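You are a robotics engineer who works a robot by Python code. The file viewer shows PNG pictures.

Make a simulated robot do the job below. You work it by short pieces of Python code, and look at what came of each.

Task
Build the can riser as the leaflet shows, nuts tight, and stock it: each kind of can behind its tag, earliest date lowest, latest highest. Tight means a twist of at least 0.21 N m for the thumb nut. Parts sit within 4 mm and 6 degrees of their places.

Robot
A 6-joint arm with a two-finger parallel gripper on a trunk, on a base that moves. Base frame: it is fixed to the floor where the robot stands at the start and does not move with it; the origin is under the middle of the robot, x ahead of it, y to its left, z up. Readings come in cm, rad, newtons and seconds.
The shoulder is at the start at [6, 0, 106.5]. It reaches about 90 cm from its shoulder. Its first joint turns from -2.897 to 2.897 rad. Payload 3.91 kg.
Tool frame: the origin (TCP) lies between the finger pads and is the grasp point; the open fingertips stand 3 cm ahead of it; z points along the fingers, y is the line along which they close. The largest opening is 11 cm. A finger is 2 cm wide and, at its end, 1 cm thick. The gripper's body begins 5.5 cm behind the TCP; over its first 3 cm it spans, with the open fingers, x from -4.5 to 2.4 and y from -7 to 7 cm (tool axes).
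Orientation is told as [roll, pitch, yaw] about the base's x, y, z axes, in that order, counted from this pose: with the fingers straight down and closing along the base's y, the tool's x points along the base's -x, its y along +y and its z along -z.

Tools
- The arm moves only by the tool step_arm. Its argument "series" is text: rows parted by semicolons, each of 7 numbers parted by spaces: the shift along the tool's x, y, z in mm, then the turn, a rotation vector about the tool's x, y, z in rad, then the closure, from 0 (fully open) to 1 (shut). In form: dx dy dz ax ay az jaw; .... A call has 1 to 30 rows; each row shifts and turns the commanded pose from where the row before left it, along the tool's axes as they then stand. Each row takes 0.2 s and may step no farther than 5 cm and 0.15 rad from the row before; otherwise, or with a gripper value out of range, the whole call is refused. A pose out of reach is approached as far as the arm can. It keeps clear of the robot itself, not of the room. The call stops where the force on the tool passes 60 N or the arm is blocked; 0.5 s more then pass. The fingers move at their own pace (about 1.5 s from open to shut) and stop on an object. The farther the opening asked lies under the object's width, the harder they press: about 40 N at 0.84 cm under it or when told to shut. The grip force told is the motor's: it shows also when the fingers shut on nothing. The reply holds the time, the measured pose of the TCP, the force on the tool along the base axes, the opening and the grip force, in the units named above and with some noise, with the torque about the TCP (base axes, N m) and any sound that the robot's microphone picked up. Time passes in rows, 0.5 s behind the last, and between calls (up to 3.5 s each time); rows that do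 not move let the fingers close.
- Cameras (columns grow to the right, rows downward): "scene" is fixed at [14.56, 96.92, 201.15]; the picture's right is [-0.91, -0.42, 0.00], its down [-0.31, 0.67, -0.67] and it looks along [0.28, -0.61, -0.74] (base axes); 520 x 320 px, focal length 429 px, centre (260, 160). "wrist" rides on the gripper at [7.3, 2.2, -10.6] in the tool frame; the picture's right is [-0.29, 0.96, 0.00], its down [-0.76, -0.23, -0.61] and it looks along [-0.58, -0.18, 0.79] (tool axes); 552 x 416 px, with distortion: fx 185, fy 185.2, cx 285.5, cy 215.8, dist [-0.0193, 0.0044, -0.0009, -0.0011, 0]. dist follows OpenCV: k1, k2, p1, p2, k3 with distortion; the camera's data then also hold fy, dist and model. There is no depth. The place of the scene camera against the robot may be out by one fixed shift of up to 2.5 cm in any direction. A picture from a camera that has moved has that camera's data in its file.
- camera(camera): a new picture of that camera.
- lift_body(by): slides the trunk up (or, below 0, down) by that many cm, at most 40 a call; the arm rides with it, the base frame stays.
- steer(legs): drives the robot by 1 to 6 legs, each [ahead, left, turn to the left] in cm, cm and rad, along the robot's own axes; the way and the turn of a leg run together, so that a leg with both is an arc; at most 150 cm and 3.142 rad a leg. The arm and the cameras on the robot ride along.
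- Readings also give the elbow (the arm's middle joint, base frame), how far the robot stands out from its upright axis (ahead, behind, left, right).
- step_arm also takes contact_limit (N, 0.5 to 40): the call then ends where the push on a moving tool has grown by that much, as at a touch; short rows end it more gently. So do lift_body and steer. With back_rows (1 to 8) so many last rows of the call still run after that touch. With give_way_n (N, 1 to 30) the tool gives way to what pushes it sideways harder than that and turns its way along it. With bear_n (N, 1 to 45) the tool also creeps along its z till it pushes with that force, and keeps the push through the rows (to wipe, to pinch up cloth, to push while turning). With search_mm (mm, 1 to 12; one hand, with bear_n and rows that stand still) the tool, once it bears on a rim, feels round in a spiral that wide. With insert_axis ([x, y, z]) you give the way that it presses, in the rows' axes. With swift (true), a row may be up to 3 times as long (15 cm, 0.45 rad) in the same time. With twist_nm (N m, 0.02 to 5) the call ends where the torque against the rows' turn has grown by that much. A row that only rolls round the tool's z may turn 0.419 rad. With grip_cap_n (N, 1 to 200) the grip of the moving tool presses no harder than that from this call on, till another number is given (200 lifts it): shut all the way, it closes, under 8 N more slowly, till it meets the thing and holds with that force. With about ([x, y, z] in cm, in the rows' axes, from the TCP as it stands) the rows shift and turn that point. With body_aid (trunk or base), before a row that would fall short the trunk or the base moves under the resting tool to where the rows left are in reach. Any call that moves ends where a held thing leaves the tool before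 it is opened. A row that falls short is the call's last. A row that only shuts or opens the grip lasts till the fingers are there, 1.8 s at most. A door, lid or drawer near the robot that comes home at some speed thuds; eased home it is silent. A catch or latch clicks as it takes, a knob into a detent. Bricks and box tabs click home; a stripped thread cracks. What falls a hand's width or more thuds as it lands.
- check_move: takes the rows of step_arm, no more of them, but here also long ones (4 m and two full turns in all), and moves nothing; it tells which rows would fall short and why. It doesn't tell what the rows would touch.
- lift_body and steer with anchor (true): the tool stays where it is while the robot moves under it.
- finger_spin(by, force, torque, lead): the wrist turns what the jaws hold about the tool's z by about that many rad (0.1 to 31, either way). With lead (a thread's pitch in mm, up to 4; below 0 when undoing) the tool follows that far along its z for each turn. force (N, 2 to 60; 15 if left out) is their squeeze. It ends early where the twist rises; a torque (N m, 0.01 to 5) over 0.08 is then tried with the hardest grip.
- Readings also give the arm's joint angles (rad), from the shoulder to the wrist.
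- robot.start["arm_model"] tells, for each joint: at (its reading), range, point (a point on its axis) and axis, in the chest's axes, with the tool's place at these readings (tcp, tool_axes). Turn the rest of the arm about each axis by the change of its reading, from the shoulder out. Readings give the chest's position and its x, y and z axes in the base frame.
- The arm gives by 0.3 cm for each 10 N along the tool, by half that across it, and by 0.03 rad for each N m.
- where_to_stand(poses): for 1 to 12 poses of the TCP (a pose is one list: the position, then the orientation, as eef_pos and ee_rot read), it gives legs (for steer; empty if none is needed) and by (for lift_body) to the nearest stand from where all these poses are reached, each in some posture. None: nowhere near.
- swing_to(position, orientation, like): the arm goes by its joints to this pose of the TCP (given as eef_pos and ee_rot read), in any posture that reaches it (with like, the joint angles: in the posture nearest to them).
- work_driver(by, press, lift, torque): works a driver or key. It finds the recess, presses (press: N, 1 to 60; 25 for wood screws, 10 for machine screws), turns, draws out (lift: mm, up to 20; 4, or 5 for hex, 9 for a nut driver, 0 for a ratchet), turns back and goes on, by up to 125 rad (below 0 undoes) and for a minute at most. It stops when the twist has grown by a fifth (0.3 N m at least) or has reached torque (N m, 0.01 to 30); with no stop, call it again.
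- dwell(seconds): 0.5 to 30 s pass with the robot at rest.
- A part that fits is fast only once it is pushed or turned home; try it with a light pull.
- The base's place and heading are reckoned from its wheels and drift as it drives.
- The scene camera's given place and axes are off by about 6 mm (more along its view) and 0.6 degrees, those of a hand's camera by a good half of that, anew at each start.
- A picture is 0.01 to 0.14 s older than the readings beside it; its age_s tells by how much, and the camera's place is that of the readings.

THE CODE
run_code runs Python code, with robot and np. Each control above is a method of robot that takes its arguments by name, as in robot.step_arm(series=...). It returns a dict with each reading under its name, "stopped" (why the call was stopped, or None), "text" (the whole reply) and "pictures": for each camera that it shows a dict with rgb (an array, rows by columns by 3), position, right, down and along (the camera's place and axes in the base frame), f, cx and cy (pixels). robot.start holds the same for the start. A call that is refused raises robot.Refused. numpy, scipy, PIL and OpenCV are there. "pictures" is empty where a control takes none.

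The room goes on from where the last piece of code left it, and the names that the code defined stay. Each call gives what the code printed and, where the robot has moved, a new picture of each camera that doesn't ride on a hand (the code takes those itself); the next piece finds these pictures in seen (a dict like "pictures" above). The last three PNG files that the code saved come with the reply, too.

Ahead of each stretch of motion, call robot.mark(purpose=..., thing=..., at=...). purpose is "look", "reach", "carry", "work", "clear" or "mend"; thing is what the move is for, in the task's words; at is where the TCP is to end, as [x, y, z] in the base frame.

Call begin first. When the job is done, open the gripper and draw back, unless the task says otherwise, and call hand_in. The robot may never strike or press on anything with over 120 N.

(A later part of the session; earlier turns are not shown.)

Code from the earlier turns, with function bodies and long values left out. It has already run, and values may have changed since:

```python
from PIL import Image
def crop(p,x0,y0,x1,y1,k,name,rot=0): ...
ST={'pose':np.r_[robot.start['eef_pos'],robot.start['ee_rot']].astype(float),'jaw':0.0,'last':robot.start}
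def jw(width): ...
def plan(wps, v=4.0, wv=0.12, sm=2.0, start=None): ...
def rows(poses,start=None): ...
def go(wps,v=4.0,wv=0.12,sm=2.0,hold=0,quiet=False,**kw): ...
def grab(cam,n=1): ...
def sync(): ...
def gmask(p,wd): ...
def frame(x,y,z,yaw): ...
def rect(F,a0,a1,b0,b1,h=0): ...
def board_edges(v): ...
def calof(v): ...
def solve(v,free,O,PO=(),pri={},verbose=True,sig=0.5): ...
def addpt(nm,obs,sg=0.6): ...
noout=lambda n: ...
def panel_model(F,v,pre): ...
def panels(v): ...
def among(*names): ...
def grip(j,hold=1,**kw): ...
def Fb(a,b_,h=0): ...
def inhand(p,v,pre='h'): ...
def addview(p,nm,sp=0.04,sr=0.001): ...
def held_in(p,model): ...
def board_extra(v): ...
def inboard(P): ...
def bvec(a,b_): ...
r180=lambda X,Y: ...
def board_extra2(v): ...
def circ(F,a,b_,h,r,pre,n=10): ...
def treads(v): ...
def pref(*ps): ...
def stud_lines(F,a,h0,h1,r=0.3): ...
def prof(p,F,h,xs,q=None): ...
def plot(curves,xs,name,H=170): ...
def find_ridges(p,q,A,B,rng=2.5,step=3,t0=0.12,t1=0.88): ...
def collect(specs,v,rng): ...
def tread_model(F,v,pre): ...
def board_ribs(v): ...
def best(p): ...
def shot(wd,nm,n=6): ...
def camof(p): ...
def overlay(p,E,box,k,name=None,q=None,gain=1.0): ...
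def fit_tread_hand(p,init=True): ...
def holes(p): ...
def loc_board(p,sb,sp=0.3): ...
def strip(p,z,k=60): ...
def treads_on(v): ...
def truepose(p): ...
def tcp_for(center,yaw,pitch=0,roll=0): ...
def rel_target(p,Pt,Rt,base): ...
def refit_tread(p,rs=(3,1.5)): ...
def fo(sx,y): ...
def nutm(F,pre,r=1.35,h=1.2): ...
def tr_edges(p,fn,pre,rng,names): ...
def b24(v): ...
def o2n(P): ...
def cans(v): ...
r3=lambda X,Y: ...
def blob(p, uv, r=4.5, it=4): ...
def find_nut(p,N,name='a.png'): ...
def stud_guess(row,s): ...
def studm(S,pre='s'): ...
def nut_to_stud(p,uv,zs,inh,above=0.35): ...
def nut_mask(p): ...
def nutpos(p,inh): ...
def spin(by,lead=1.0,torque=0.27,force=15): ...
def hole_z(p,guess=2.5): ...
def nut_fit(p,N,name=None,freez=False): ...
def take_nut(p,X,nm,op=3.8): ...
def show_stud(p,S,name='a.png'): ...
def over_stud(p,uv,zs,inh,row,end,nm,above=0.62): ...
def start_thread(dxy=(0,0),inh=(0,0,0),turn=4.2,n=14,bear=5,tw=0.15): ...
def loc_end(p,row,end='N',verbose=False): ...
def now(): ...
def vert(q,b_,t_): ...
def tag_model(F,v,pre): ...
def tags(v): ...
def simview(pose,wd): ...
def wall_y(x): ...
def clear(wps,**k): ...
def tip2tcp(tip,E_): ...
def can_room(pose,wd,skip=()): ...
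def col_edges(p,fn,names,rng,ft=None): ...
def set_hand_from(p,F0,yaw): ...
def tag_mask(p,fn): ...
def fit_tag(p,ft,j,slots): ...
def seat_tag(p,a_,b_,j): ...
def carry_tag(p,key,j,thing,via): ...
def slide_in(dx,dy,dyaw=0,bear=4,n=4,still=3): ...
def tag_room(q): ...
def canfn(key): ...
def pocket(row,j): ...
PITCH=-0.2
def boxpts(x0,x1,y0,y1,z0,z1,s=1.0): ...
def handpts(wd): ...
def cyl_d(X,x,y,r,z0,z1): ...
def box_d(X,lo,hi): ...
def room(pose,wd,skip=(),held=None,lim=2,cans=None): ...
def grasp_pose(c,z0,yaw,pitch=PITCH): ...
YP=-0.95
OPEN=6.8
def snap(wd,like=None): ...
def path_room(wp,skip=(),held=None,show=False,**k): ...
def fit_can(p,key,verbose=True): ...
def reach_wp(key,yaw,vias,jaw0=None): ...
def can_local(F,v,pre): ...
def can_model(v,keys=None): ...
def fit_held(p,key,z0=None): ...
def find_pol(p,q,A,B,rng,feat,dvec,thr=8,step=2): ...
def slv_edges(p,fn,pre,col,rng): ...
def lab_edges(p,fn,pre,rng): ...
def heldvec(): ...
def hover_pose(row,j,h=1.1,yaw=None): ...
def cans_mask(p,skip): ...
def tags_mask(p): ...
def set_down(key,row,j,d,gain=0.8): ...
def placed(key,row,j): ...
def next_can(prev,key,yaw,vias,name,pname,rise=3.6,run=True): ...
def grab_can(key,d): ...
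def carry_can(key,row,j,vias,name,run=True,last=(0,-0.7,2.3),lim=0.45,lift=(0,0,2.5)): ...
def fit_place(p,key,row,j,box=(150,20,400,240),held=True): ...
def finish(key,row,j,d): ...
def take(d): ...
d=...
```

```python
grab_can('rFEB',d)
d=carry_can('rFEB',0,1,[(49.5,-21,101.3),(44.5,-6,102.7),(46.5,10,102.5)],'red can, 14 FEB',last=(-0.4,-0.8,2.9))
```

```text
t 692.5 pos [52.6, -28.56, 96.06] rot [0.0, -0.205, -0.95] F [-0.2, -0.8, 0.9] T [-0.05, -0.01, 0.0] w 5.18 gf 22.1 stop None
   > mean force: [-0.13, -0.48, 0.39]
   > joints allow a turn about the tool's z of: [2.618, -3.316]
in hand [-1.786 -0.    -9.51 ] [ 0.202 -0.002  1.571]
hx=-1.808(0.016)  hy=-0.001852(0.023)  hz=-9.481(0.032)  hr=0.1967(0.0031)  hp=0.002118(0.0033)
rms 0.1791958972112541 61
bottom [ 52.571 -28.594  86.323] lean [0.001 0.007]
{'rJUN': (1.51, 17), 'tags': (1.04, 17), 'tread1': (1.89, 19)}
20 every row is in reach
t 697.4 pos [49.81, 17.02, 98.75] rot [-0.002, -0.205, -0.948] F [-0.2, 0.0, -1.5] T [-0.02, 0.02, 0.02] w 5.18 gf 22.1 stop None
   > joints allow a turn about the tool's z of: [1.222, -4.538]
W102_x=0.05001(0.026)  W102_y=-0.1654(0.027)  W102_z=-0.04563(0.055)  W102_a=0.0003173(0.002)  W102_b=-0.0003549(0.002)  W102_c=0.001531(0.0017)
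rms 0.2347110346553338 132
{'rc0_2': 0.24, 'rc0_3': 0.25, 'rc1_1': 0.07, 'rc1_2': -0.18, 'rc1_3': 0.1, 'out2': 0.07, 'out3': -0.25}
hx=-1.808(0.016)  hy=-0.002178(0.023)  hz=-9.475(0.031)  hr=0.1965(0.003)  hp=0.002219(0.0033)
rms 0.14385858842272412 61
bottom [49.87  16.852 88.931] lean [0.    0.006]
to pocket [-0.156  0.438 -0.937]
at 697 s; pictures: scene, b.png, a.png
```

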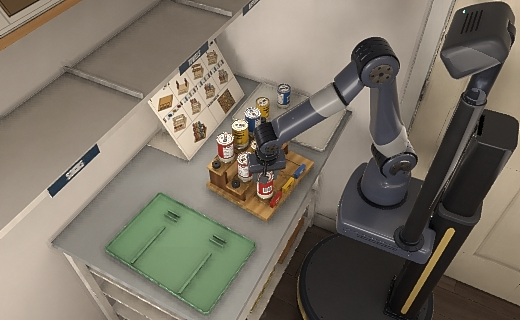

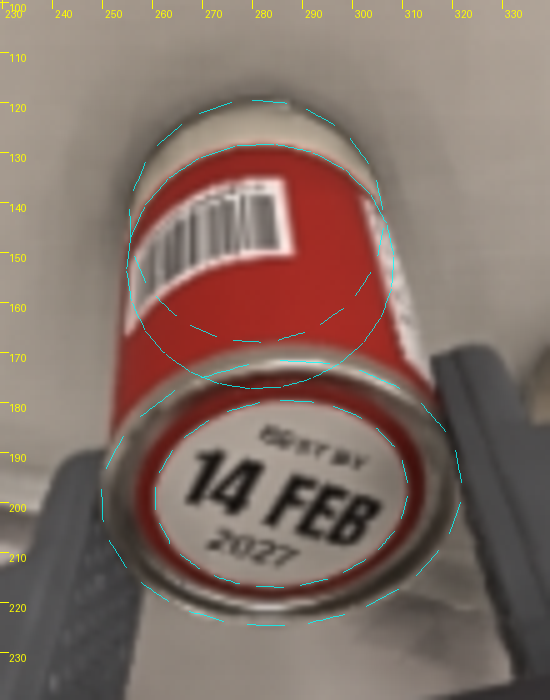

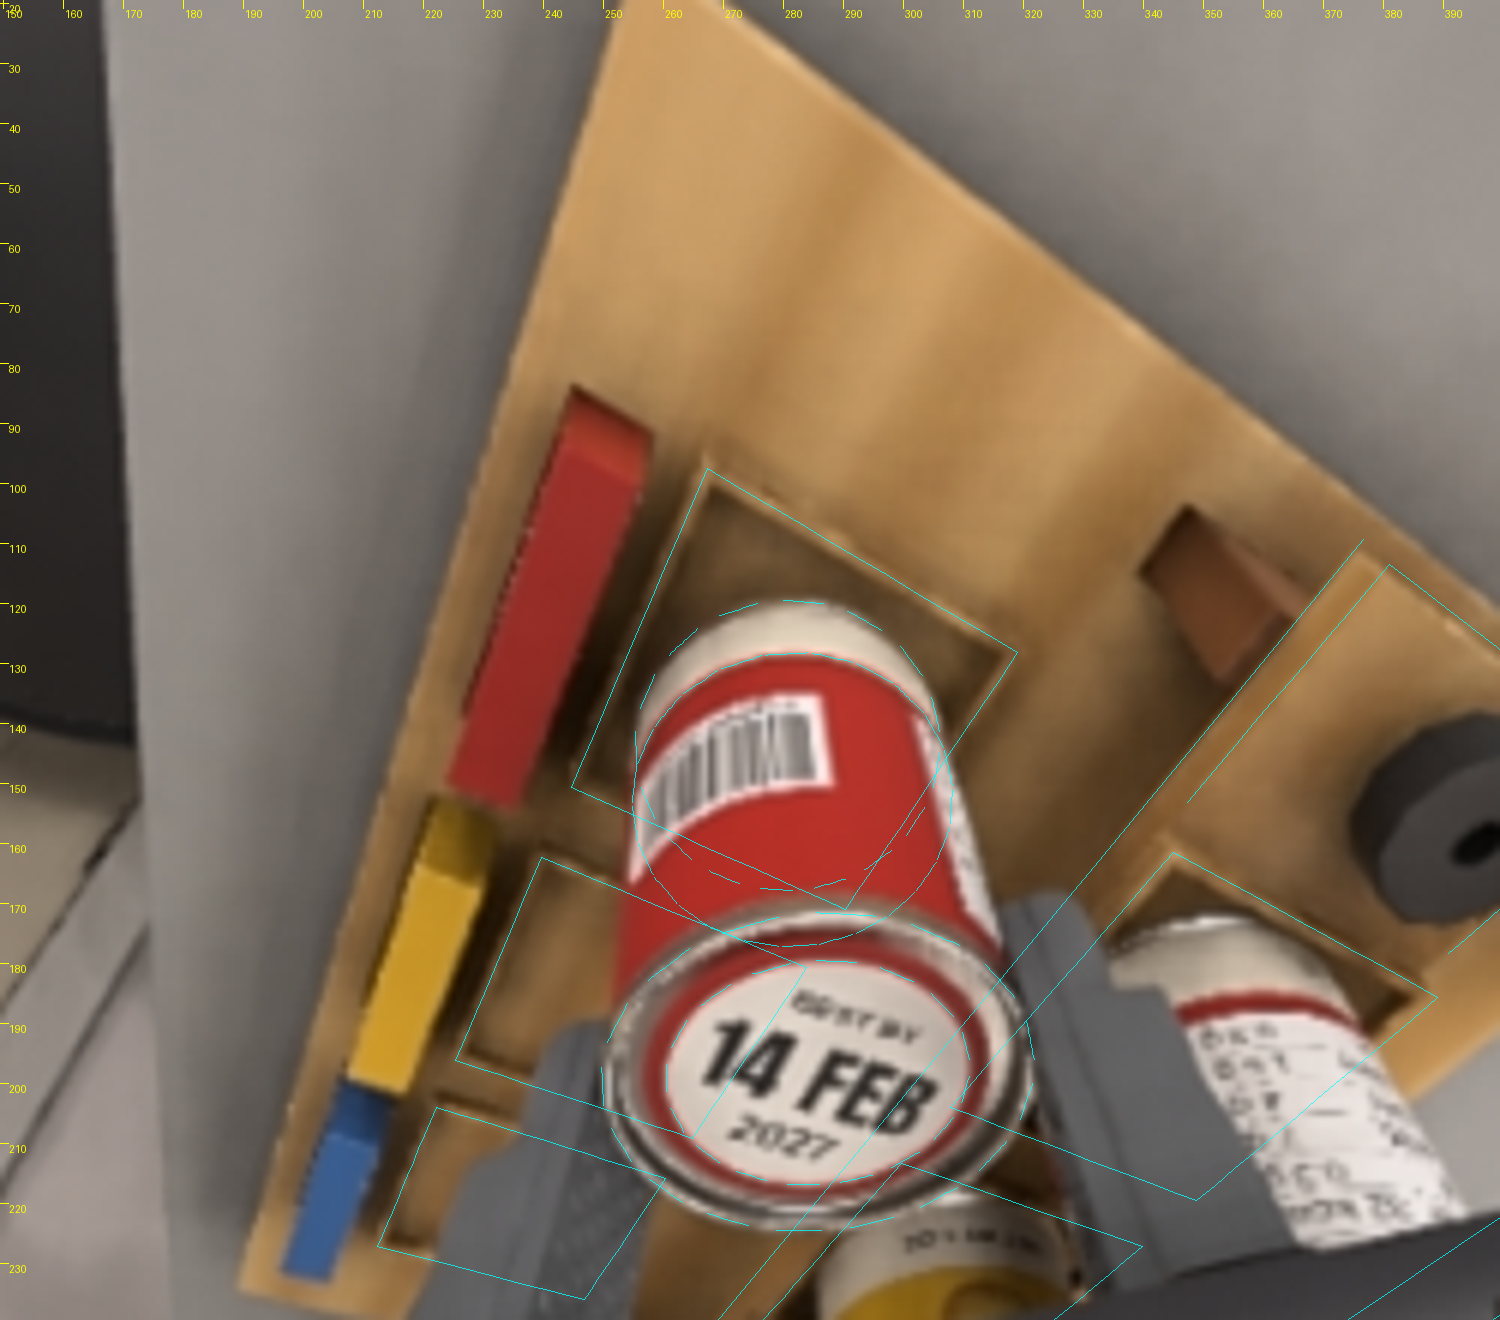

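```python
d=finish('rFEB',0,1,d*np.array([1.05,1.1,1]))
```

```text
t 699.2 pos [49.57, 17.46, 97.94] rot [0.0, -0.205, -0.948] F [1.1, 0.1, -0.7] T [0.02, -0.02, 0.02] w 5.18 gf 22.1 stop stopped in row 6: the force on the tool changed by as much as was asked; the commanded pose now lies on the row's line, as far along as the tool got
   > joints allow a turn about the tool's z of: [1.222, -4.712]
   > stopped in row 6: the force on the tool changed by as much as was asked; the commanded pose now lies on the row's line, as far along as the tool got
bottom over pocket floor 0.14373293587938463
W103_x=0.1275(0.025)  W103_y=-0.1412(0.026)  W103_z=-0.08743(0.066)  W103_a=0.0001527(0.002)  W103_b=-0.0002443(0.002)  W103_c=0.001673(0.0017)
rms 0.2550358446244437 124
{'rc0_3': 0.28, 'rc1_1': -0.03, 'rc1_2': -0.08, 'rc1_3': -0.03, 'out2': 0.04, 'out3': -0.25}
hx=-1.813(0.016)  hy=-0.007817(0.024)  hz=-9.472(0.031)  hr=0.1973(0.003)  hp=0.00289(0.0034)
rms 0.14748503726151083 60
bottom [49.762 17.25  88.098] lean [-0.     0.006]
to pocket [-0.049  0.04  -0.103]
at 699 s; pictures: scene, a.png
```

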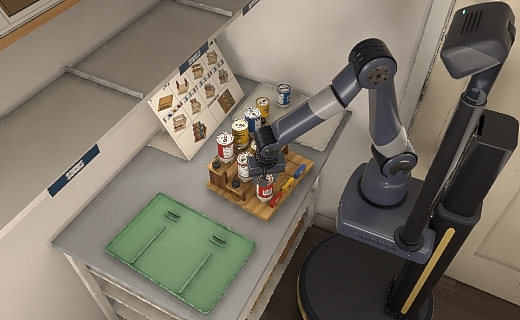

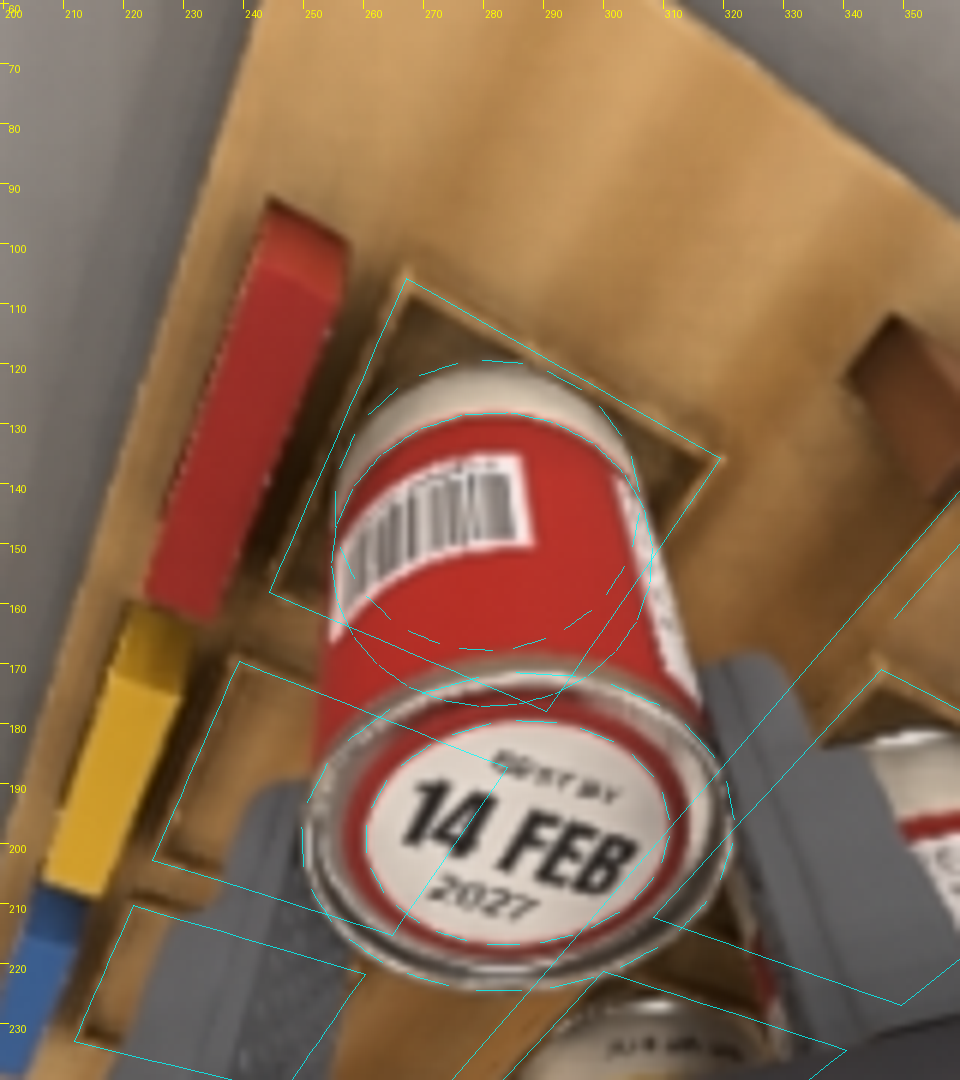

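```python
placed('rFEB',0,1)
d=next_can('rFEB','yJAN',YP,[(46.3,12.3,102.2,0,PITCH,YP),(45.5,-3,103.5,0,PITCH,YP),(55,-15,103,0,PITCH,YP)],'yellow can, 27 JAN','red can, 14 FEB',rise=4.0)
```

```text
{'rJUN': (1.4, 2), 'rFEB': (0.73, 0), 'tread1': (2.0, 0), 'bJUL': (1.75, 7), 'yJAN': (0.73, 18)}
21 every row is in reach
t 699.8 pos [49.52, 17.46, 97.95] rot [0.0, -0.205, -0.948] F [1.1, 0.0, -0.2] T [0.01, 0.03, 0.01] w 6.78 gf 0.0 stop None
   > mean force: [-0.24, -0.08, -0.37]
   > joints allow a turn about the tool's z of: [1.222, -4.712]
t 704.9 pos [67.06, -18.19, 95.81] rot [0.002, -0.2, -0.948] F [0.3, -0.3, 0.3] T [-0.03, -0.01, -0.01] w 6.78 gf 0.0 stop None
   > joints allow a turn about the tool's z of: [2.269, -3.665]
[ 67.036 -18.154  95.742   0.002  -0.199  -0.95 ] [ 66.975 -18.235  95.761   0.     -0.2    -0.95 ]
yJANx=67.22(0.01)  yJANy=-18.43(0.011)
rms 0.15747604137904703 37
can at pad, tool axes [ 0.045 -0.013  1.921]
at 705 s; pictures: scene, a.png
```

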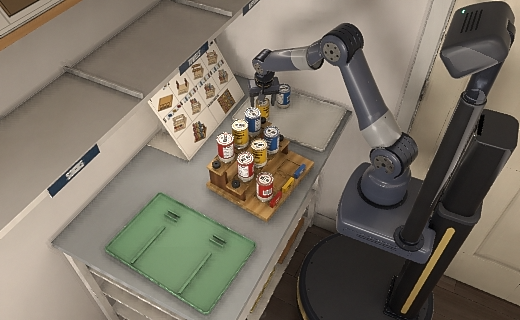

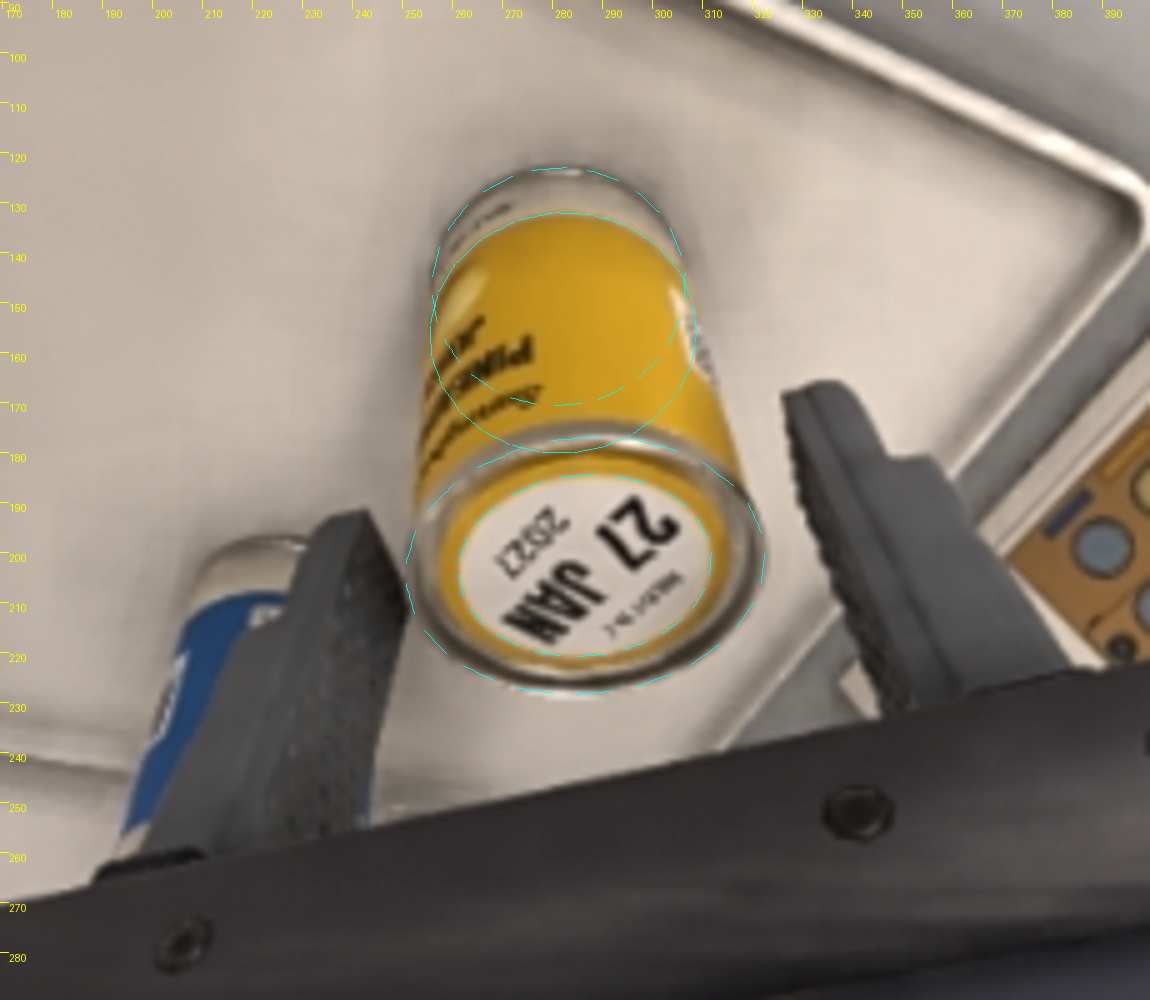

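```python
grab_can('yJAN',d)
d=carry_can('yJAN',0,0,[(58,-16.5,101),(45.5,-10,102.8),(44.8,2,102.6)],'yellow can, 27 JAN',last=(-0.4,-0.8,2.9))
```

```text
t 705.9 pos [67.03, -18.19, 95.77] rot [0.0, -0.2, -0.948] F [-0.6, 0.2, 0.3] T [0.03, -0.05, 0.02] w 5.2 gf 22.9 stop None
   > mean force: [0.08, 0.18, -0.48]
   > joints allow a turn about the tool's z of: [2.269, -3.665]
in hand [-1.503  0.    -9.288] [0.198 0.    1.571]
hx=-1.432(0.017)  hy=-0.007923(0.021)  hz=-9.3(0.031)  hr=0.1951(0.0031)  hp=0.002173(0.0032)
rms 0.18018223992179594 63
bottom [ 67.248 -18.502  86.302] lean [-0.     0.003]
{'yMAY': (1.79, 15), 'tags': (1.04, 16), 'tread1': (1.89, 18), 'rFEB': (1.64, 18)}
19 every row is in reach
t 710.6 pos [48.17, 10.41, 98.43] rot [0.0, -0.199, -0.947] F [0.6, 0.1, -1.3] T [0.05, -0.03, 0.04] w 5.2 gf 22.0 stop None
   > joints allow a turn about the tool's z of: [1.396, -4.538]
W106_x=0.1538(0.026)  W106_y=-0.06809(0.025)  W106_z=0.02074(0.047)  W106_a=0.000715(0.0021)  W106_b=-0.0005975(0.0021)  W106_c=0.003038(0.0017)
rms 0.45265007855472333 97
{'rc-1_3': 0.33, 'rc0_2': -0.16, 'rc0_3': 0.03, 'rc1_0': -0.33, 'rc1_2': -0.35, 'rc1_3': 0.07, 'out2': 0.09, 'out3': -0.21}
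hx=-1.43(0.017)  hy=-0.01659(0.022)  hz=-9.31(0.031)  hr=0.1957(0.0032)  hp=0.003045(0.0033)
rms 0.16861804387545304 61
bottom [48.534 10.006 88.945] lean [0.002 0.002]
to pocket [-0.089 -0.005 -0.951]
at 711 s; pictures: scene, b.png, a.png
```

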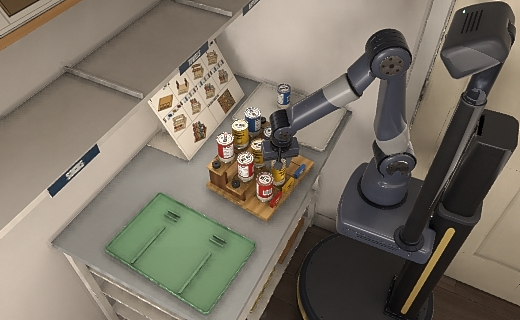

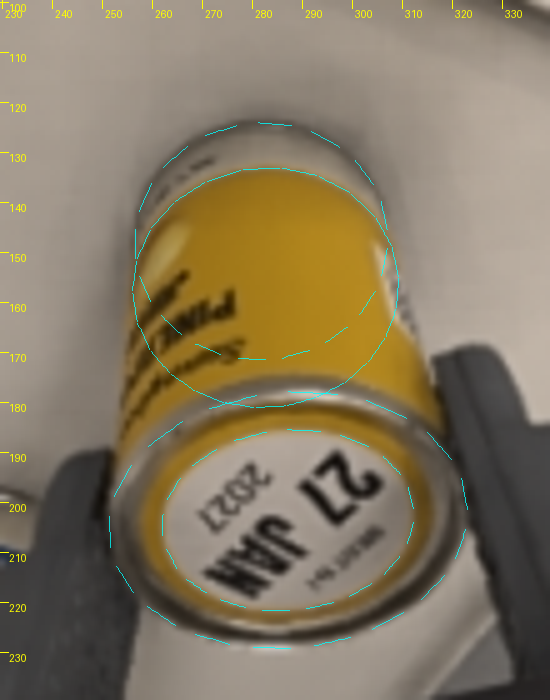

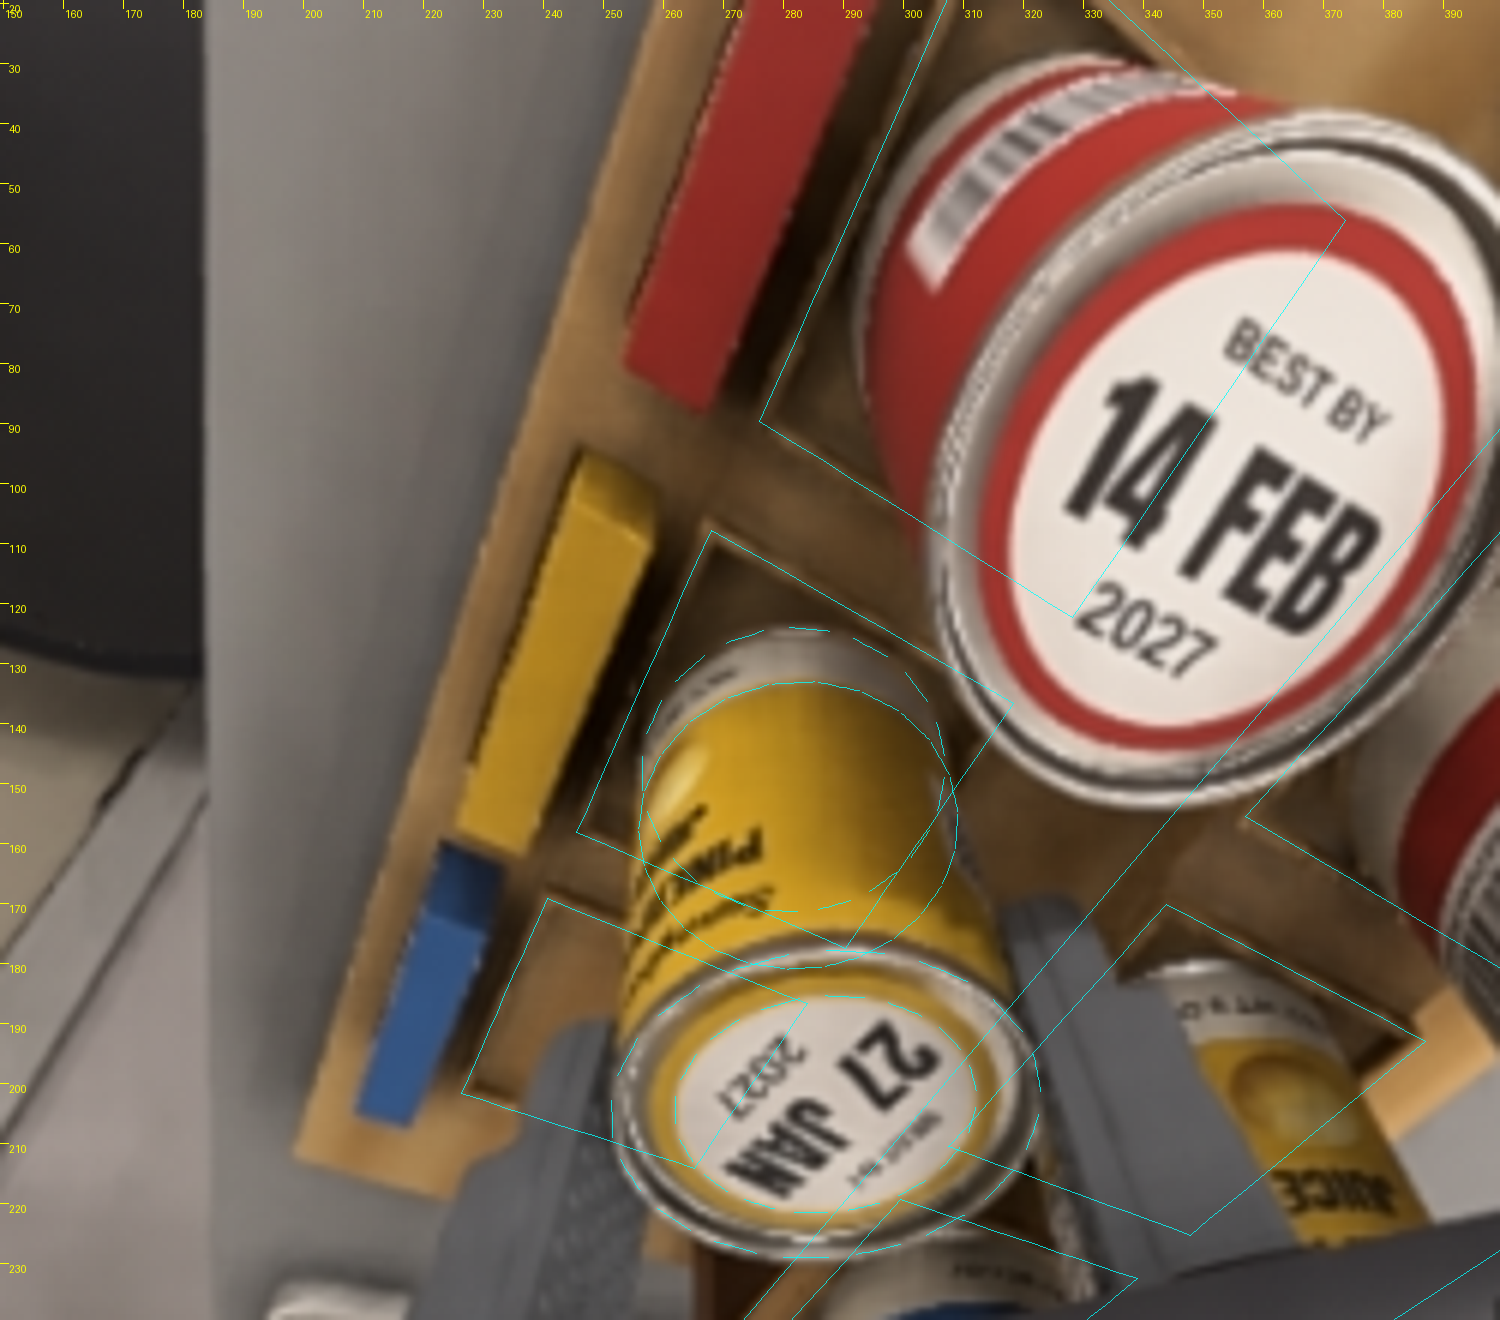

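```python
d=finish('yJAN',0,0,d)
```

```text
t 712.3 pos [48.26, 10.43, 97.57] rot [0.0, -0.199, -0.947] F [-0.6, -0.1, -2.3] T [0.03, 0.02, 0.0] w 5.2 gf 22.8 stop stopped in row 6: the force on the tool changed by as much as was asked; the commanded pose now lies on the row's line, as far along as the tool got
   > joints allow a turn about the tool's z of: [1.396, -4.538]
   > stopped in row 6: the force on the tool changed by as much as was asked; the commanded pose now lies on the row's line, as far along as the tool got
bottom over pocket floor 0.08754676026509856
W107_x=0.06387(0.024)  W107_y=-0.1815(0.022)  W107_z=0.01249(0.037)  W107_a=0.0005559(0.002)  W107_b=-0.0006284(0.0021)  W107_c=0.003773(0.0016)
rms 0.33307208511244824 95
{'rc-1_2': 0.15, 'rc0_2': -0.19, 'rc0_3': 0.05, 'rc1_0': -0.26, 'rc1_2': -0.18, 'rc1_3': -0.0, 'out2': 0.13, 'out3': -0.04}
hx=-1.432(0.017)  hy=-0.0118(0.022)  hz=-9.31(0.031)  hr=0.1961(0.0031)  hp=0.002528(0.0033)
rms 0.1621128226388892 61
bottom [48.548  9.947 88.073] lean [0.002 0.001]
to pocket [-0.103  0.054 -0.078]
at 712 s; pictures: scene, a.png
```

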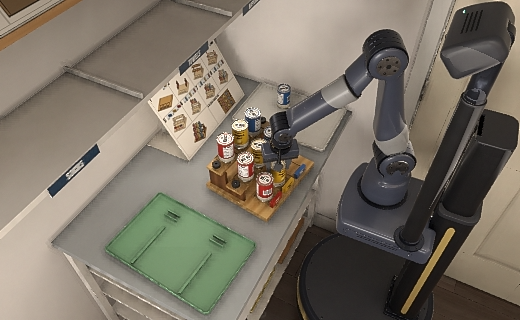

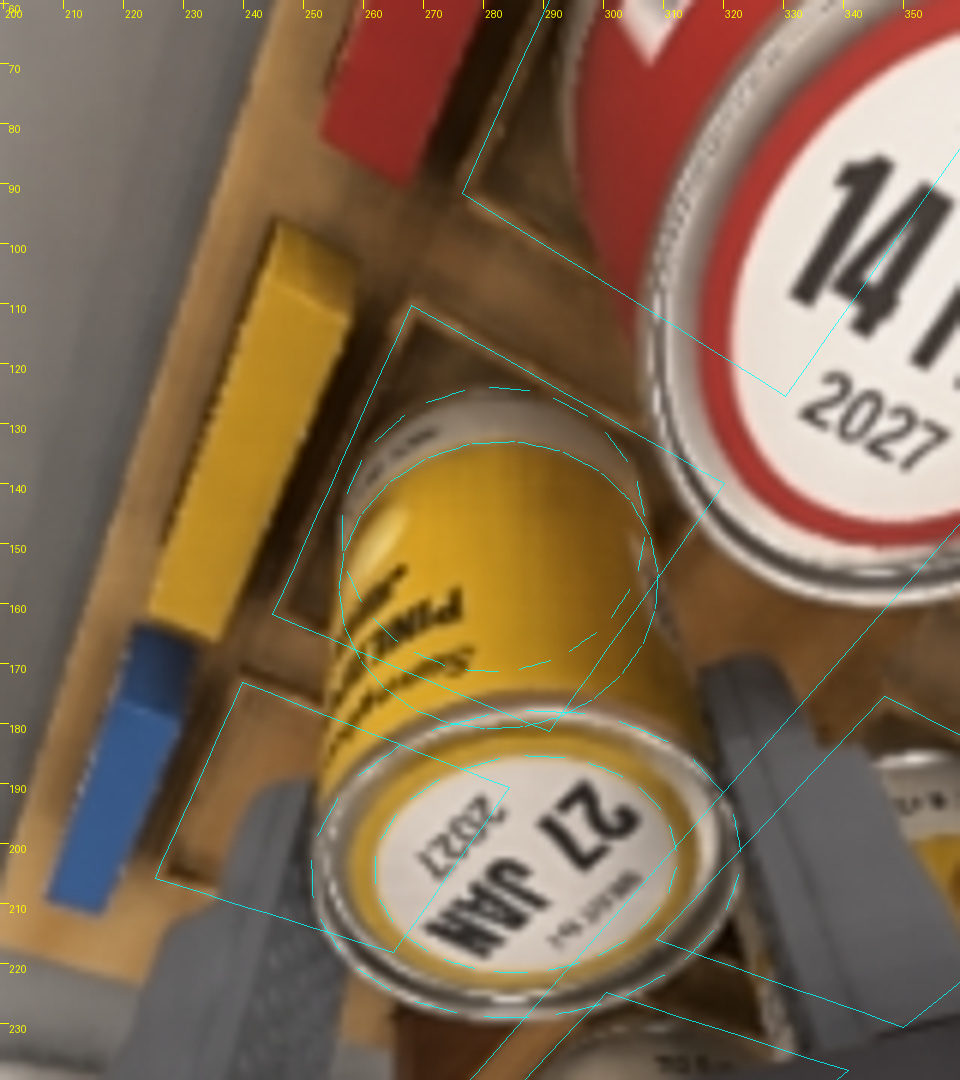

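```python
placed('yJAN',0,0)
d=next_can('yJAN','bMAR',YP,[(45.2,5.3,102.2,0,PITCH,YP),(45.5,-5,103.2,0,PITCH,YP),(58,-23,102,0,PITCH,YP)],'blue can, 30 MAR','yellow can, 27 JAN',rise=4.2)
```

```text
{'yJAN': (0.62, 0), 'yMAY': (1.61, 2), 'rFEB': (1.23, 0), 'tread1': (1.68, 0), 'bMAR': (0.73, 17)}
20 every row is in reach
t 712.8 pos [48.21, 10.46, 97.53] rot [0.0, -0.199, -0.947] F [-0.9, -0.4, 0.3] T [0.05, 0.03, -0.04] w 6.8 gf 0.0 stop None
   > mean force: [-0.08, -0.02, -0.37]
   > joints allow a turn about the tool's z of: [1.396, -4.538]
t 717.7 pos [62.71, -29.34, 96.01] rot [0.003, -0.201, -0.948] F [-0.6, 0.4, 0.2] T [-0.03, 0.04, -0.02] w 6.8 gf 0.1 stop None
   > joints allow a turn about the tool's z of: [2.443, -3.491]
[ 62.614 -29.275  95.876   0.004  -0.199  -0.949] [ 62.875 -29.285  95.761   0.     -0.2    -0.95 ]
bMARx=62.91(0.012)  bMARy=-29.53(0.012)
rms 0.48143591785857864 37
can at pad, tool axes [0.031 0.086 2.061]
at 718 s; pictures: scene, a.png
```

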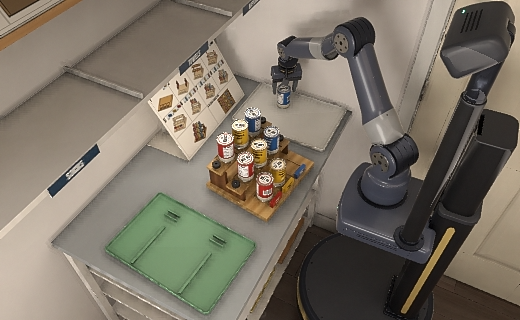

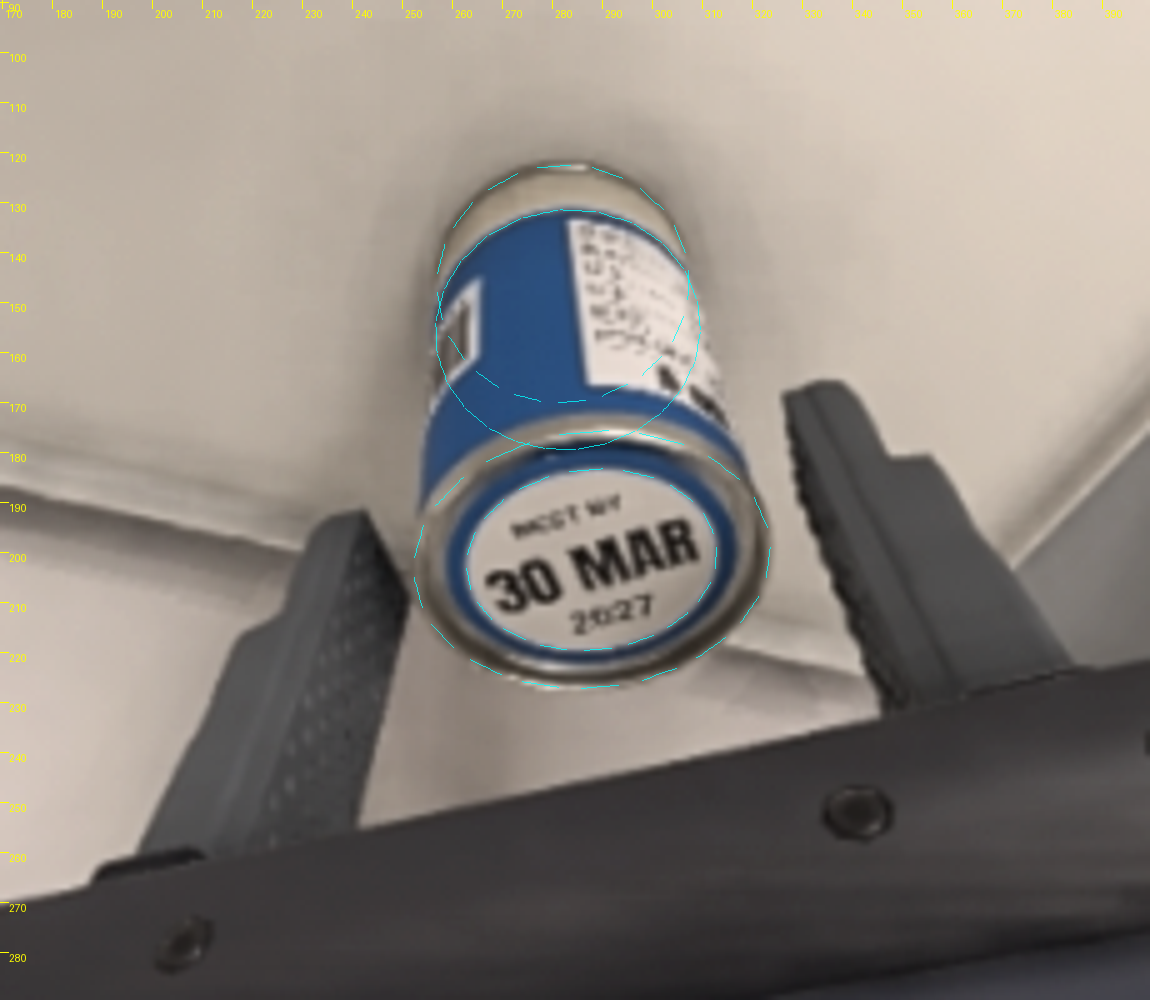

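```python
grab_can('bMAR',d)
d=carry_can('bMAR',0,-1,[(57,-23,101),(45.3,-8,102.5)],'blue can, 30 MAR',last=(-0.3,-0.8,2.9))
```

```text
t 719.0 pos [62.98, -29.45, 95.87] rot [0.0, -0.2, -0.949] F [0.9, -1.0, 0.3] T [-0.03, 0.02, -0.01] w 5.2 gf 22.8 stop None
   > mean force: [0.03, 0.23, -0.01]
   > joints allow a turn about the tool's z of: [2.443, -3.491]
in hand [-1.686 -0.    -9.325] [0.197 0.    1.571]
hx=-1.59(0.016)  hy=0.02147(0.023)  hz=-9.356(0.033)  hr=0.1963(0.0031)  hp=-0.0004421(0.0033)
rms 0.18833847363723327 61
bottom [ 63.006 -29.58   86.288] lean [-0.001  0.   ]
{'tread1': (1.84, 11), 'panel': (1.62, 11), 'bJUL': (1.49, 13), 'tags': (1.08, 15), 'yJAN': (1.79, 17)}
18 every row is in reach
t 723.7 pos [46.93, 2.8, 98.73] rot [0.002, -0.2, -0.949] F [-0.3, -0.6, -2.2] T [-0.01, -0.01, 0.02] w 5.15 gf 23.1 stop None
   > joints allow a turn about the tool's z of: [1.571, -4.363]
W110_x=0.1739(0.026)  W110_y=-0.08805(0.023)  W110_z=-0.04797(0.043)  W110_a=-1.771e-05(0.002)  W110_b=-0.0003427(0.002)  W110_c=0.004222(0.0022)
rms 0.36608222757218534 84
{'rc-1_2': -0.18, 'rc-1_3': 0.13, 'rc0_0': -0.2, 'rc0_2': -0.34, 'rc0_3': 0.05, 'rc1_0': -0.29, 'rc1_1': -0.11, 'out3': -0.2}
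hx=-1.587(0.016)  hy=0.02231(0.023)  hz=-9.362(0.031)  hr=0.1964(0.0031)  hp=-0.000668(0.0033)
rms 0.16398268736136365 61
bottom [47.218  2.579 89.062] lean [-0.003 -0.001]
to pocket [-0.041  0.132 -1.067]
at 724 s; pictures: scene, b.png, a.png
```

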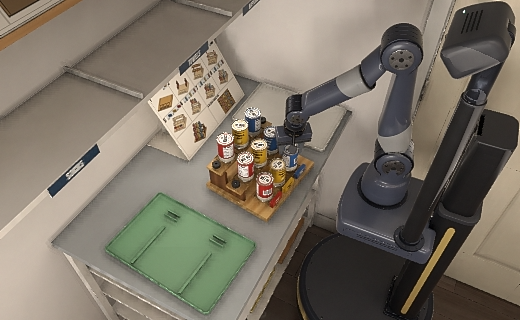

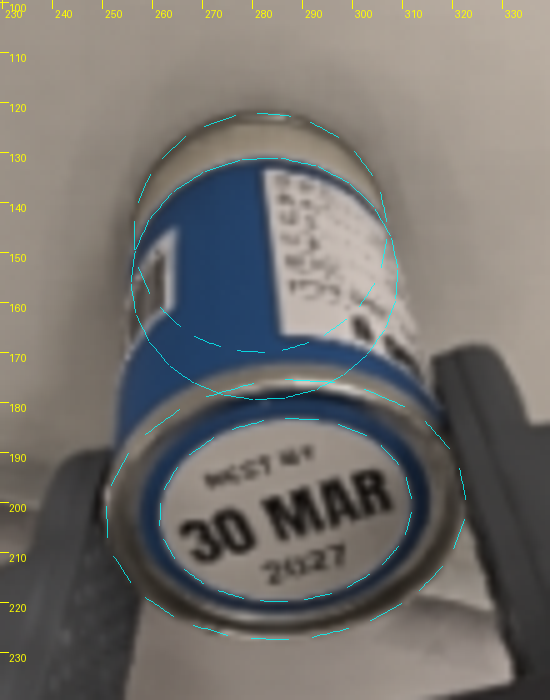

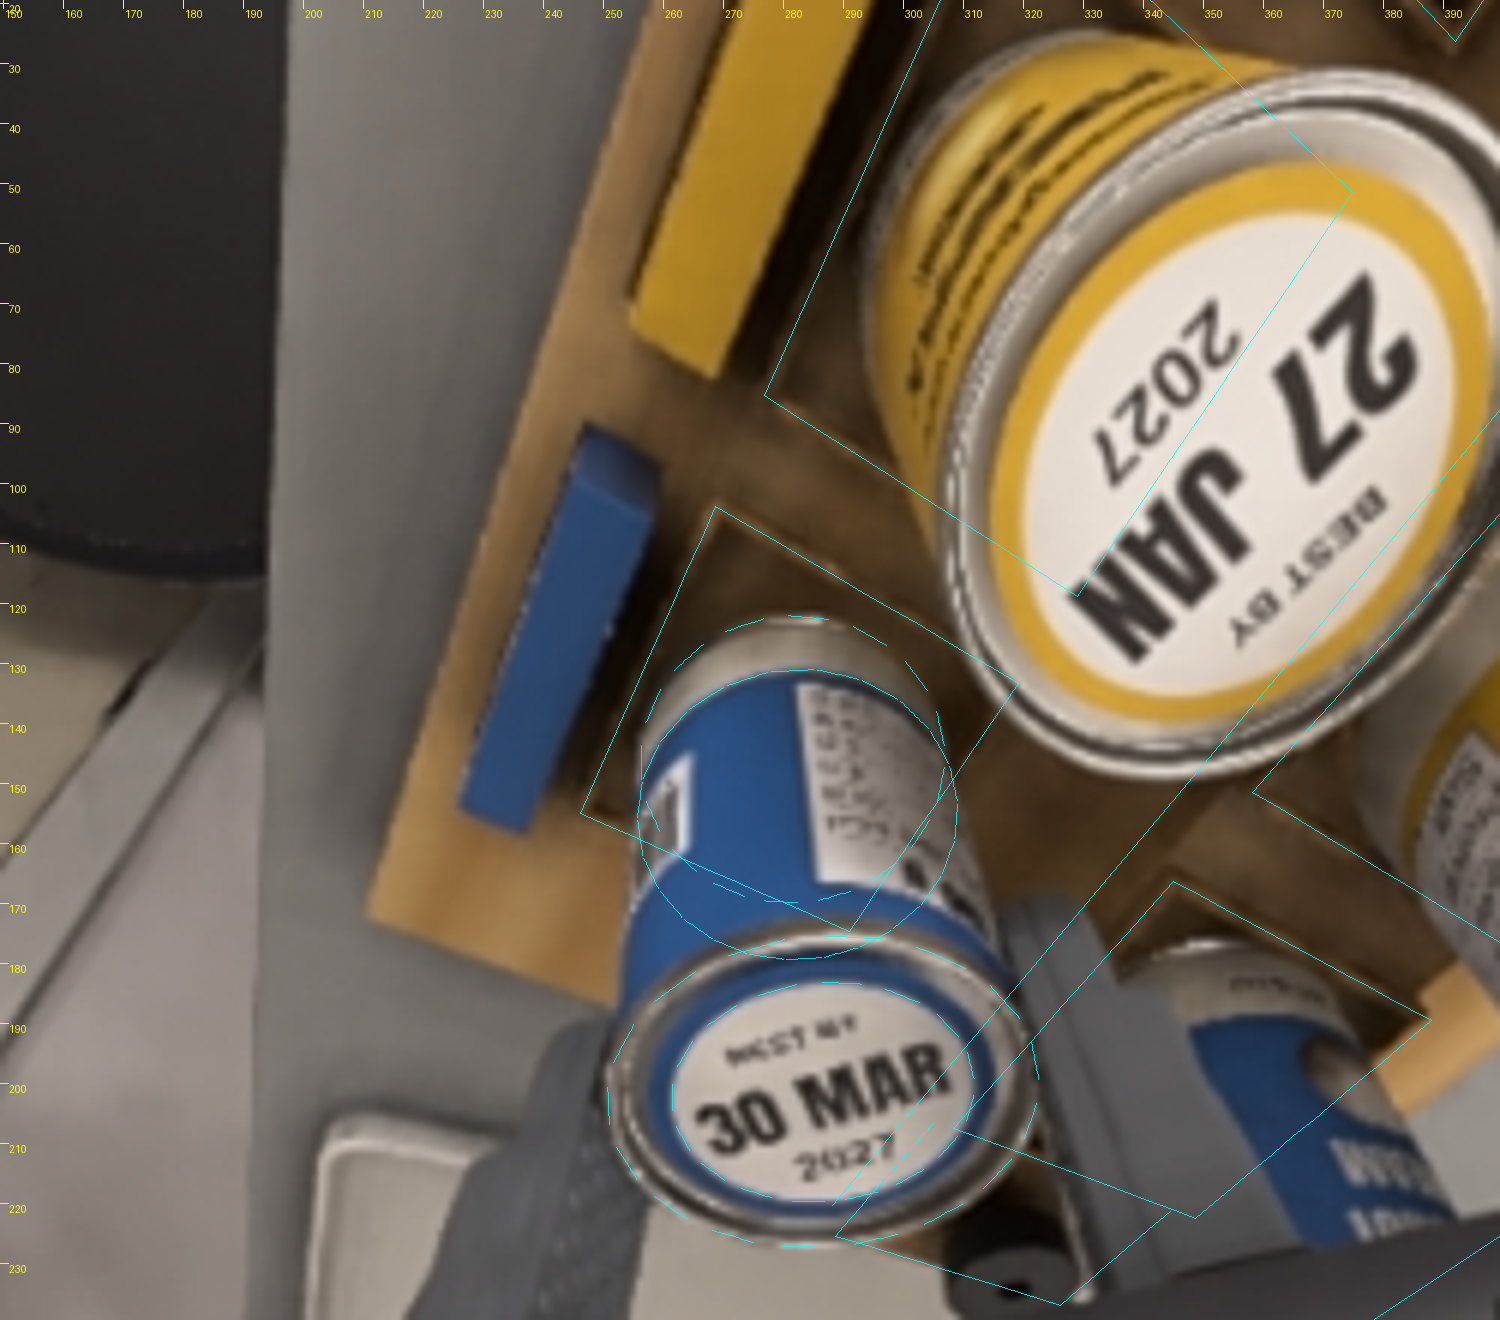

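```python
d=finish('bMAR',0,-1,d)
```

```text
t 725.3 pos [46.99, 2.84, 97.74] rot [0.002, -0.2, -0.949] F [0.5, -0.6, -2.1] T [0.02, 0.01, 0.01] w 5.15 gf 23.0 stop stopped in row 6: the force on the tool changed by as much as was asked; the commanded pose now lies on the row's line, as far along as the tool got
   > joints allow a turn about the tool's z of: [1.571, -4.363]
   > stopped in row 6: the force on the tool changed by as much as was asked; the commanded pose now lies on the row's line, as far along as the tool got
bottom over pocket floor 0.07072553721653208
W111_x=0.1003(0.024)  W111_y=-0.08366(0.021)  W111_z=0.05261(0.041)  W111_a=-6.313e-05(0.002)  W111_b=-0.0001687(0.002)  W111_c=0.004233(0.0021)
rms 0.3942906318340164 81
{'rc-1_2': -0.33, 'rc-1_3': 0.09, 'rc0_0': -0.28, 'rc0_2': -0.28, 'rc0_3': -0.04, 'rc1_0': -0.28, 'rc1_1': -0.22, 'out3': -0.11}
hx=-1.588(0.017)  hy=0.01802(0.023)  hz=-9.363(0.031)  hr=0.1967(0.0031)  hp=-0.0001396(0.0034)
rms 0.16624476411086694 60
bottom [47.245  2.639 88.164] lean [-0.002  0.   ]
to pocket [-0.068  0.072 -0.17 ]
at 725 s; pictures: scene, a.png
```

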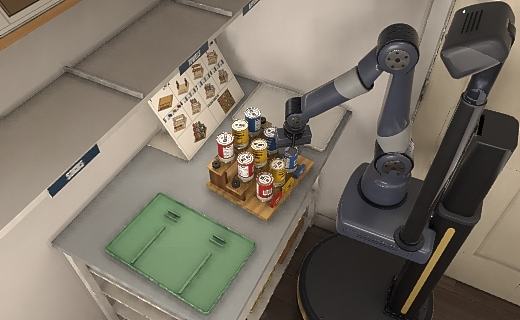

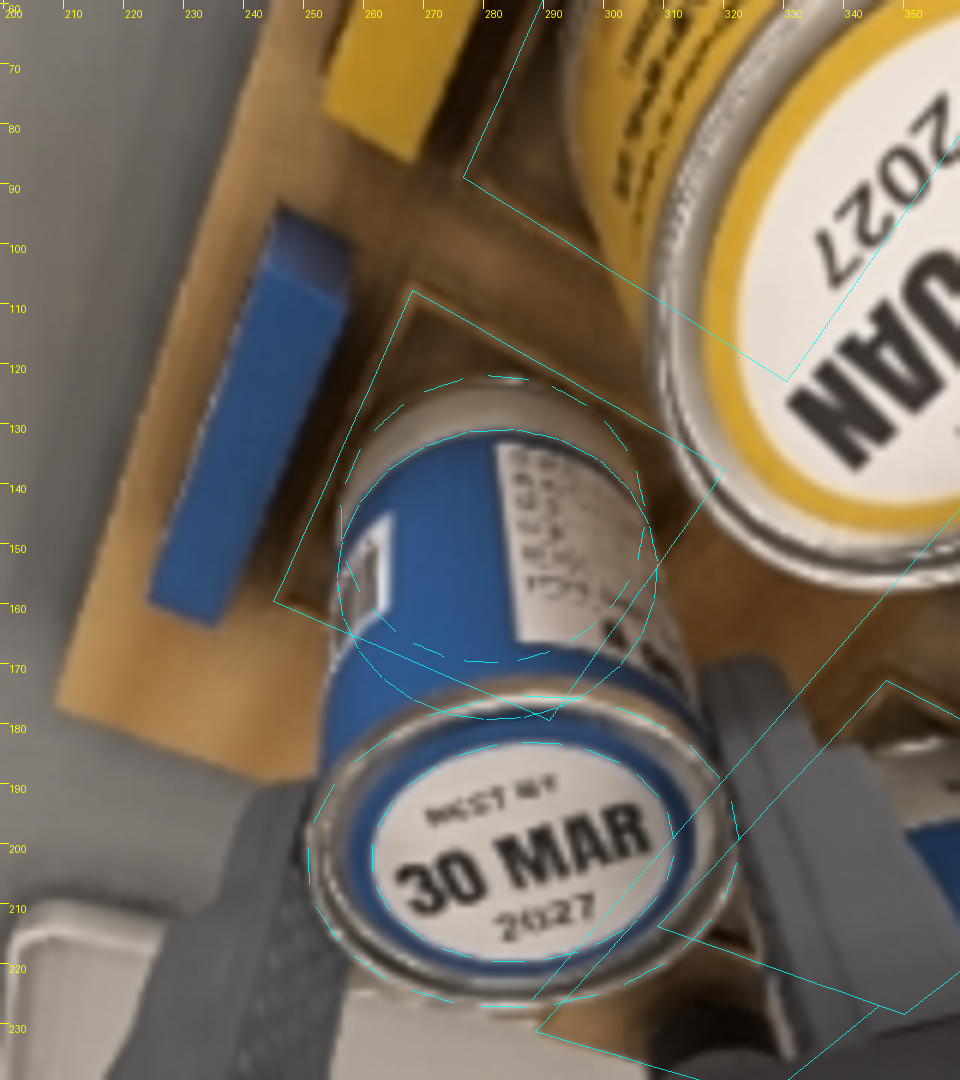

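```python
placed('bMAR',0,-1)
p0=ST['pose'].copy();J=jw(OPEN)
wp=[(p0[0],p0[1],p0[2]+4.2,*p0[3:],J,1.8),(44.5,2.5,108,0,-0.26,-0.8,0.25),(44,4,117,0,-0.42,-0.35,0)]
ST['jaw']=J;o=path_room(wp,v=3.5);print(o);ps=plan(wp,v=3.5);t=robot.check_move(series='; '.join(rows(ps)))['text'];print(t)
if min(v_[0] for v_ in o.values())>0.5 and 'every row' in t:
    robot.mark(purpose='clear',thing='blue can, 30 MAR',at=[44,4,117]);grip(J,1);go(wp,v=3.5)
    p=snap(11);Image.fromarray(p['rgb']).crop((100,0,500,300)).resize((1600,1200),Image.LANCZOS).rotate(180).save('b.png')
    s=grab('scene',8);crop(s,190,90,330,230,8,'c.png')
```

```text
{'yJAN': (1.43, 0), 'bMAR': (0.68, 0), 'bJUL': (1.54, 0), 'tread1': (1.78, 0)}
every row is in reach
t 725.9 pos [46.96, 2.77, 97.78] rot [0.0, -0.2, -0.949] F [0.1, -0.1, -0.3] T [0.01, 0.0, 0.03] w 6.8 gf 0.0 stop None
   > mean force: [-0.07, 0.06, -0.49]
   > joints allow a turn about the tool's z of: [1.571, -4.363]
t 728.6 pos [43.93, 3.87, 117.23] rot [-0.001, -0.42, -0.357] F [0.5, -0.2, 0.1] T [0.01, 0.01, 0.01] w 10.86 gf 0.1 stop None
   > joints allow a turn about the tool's z of: [2.269, -3.665]
at 729 s; pictures: scene, b.png, c.png
```

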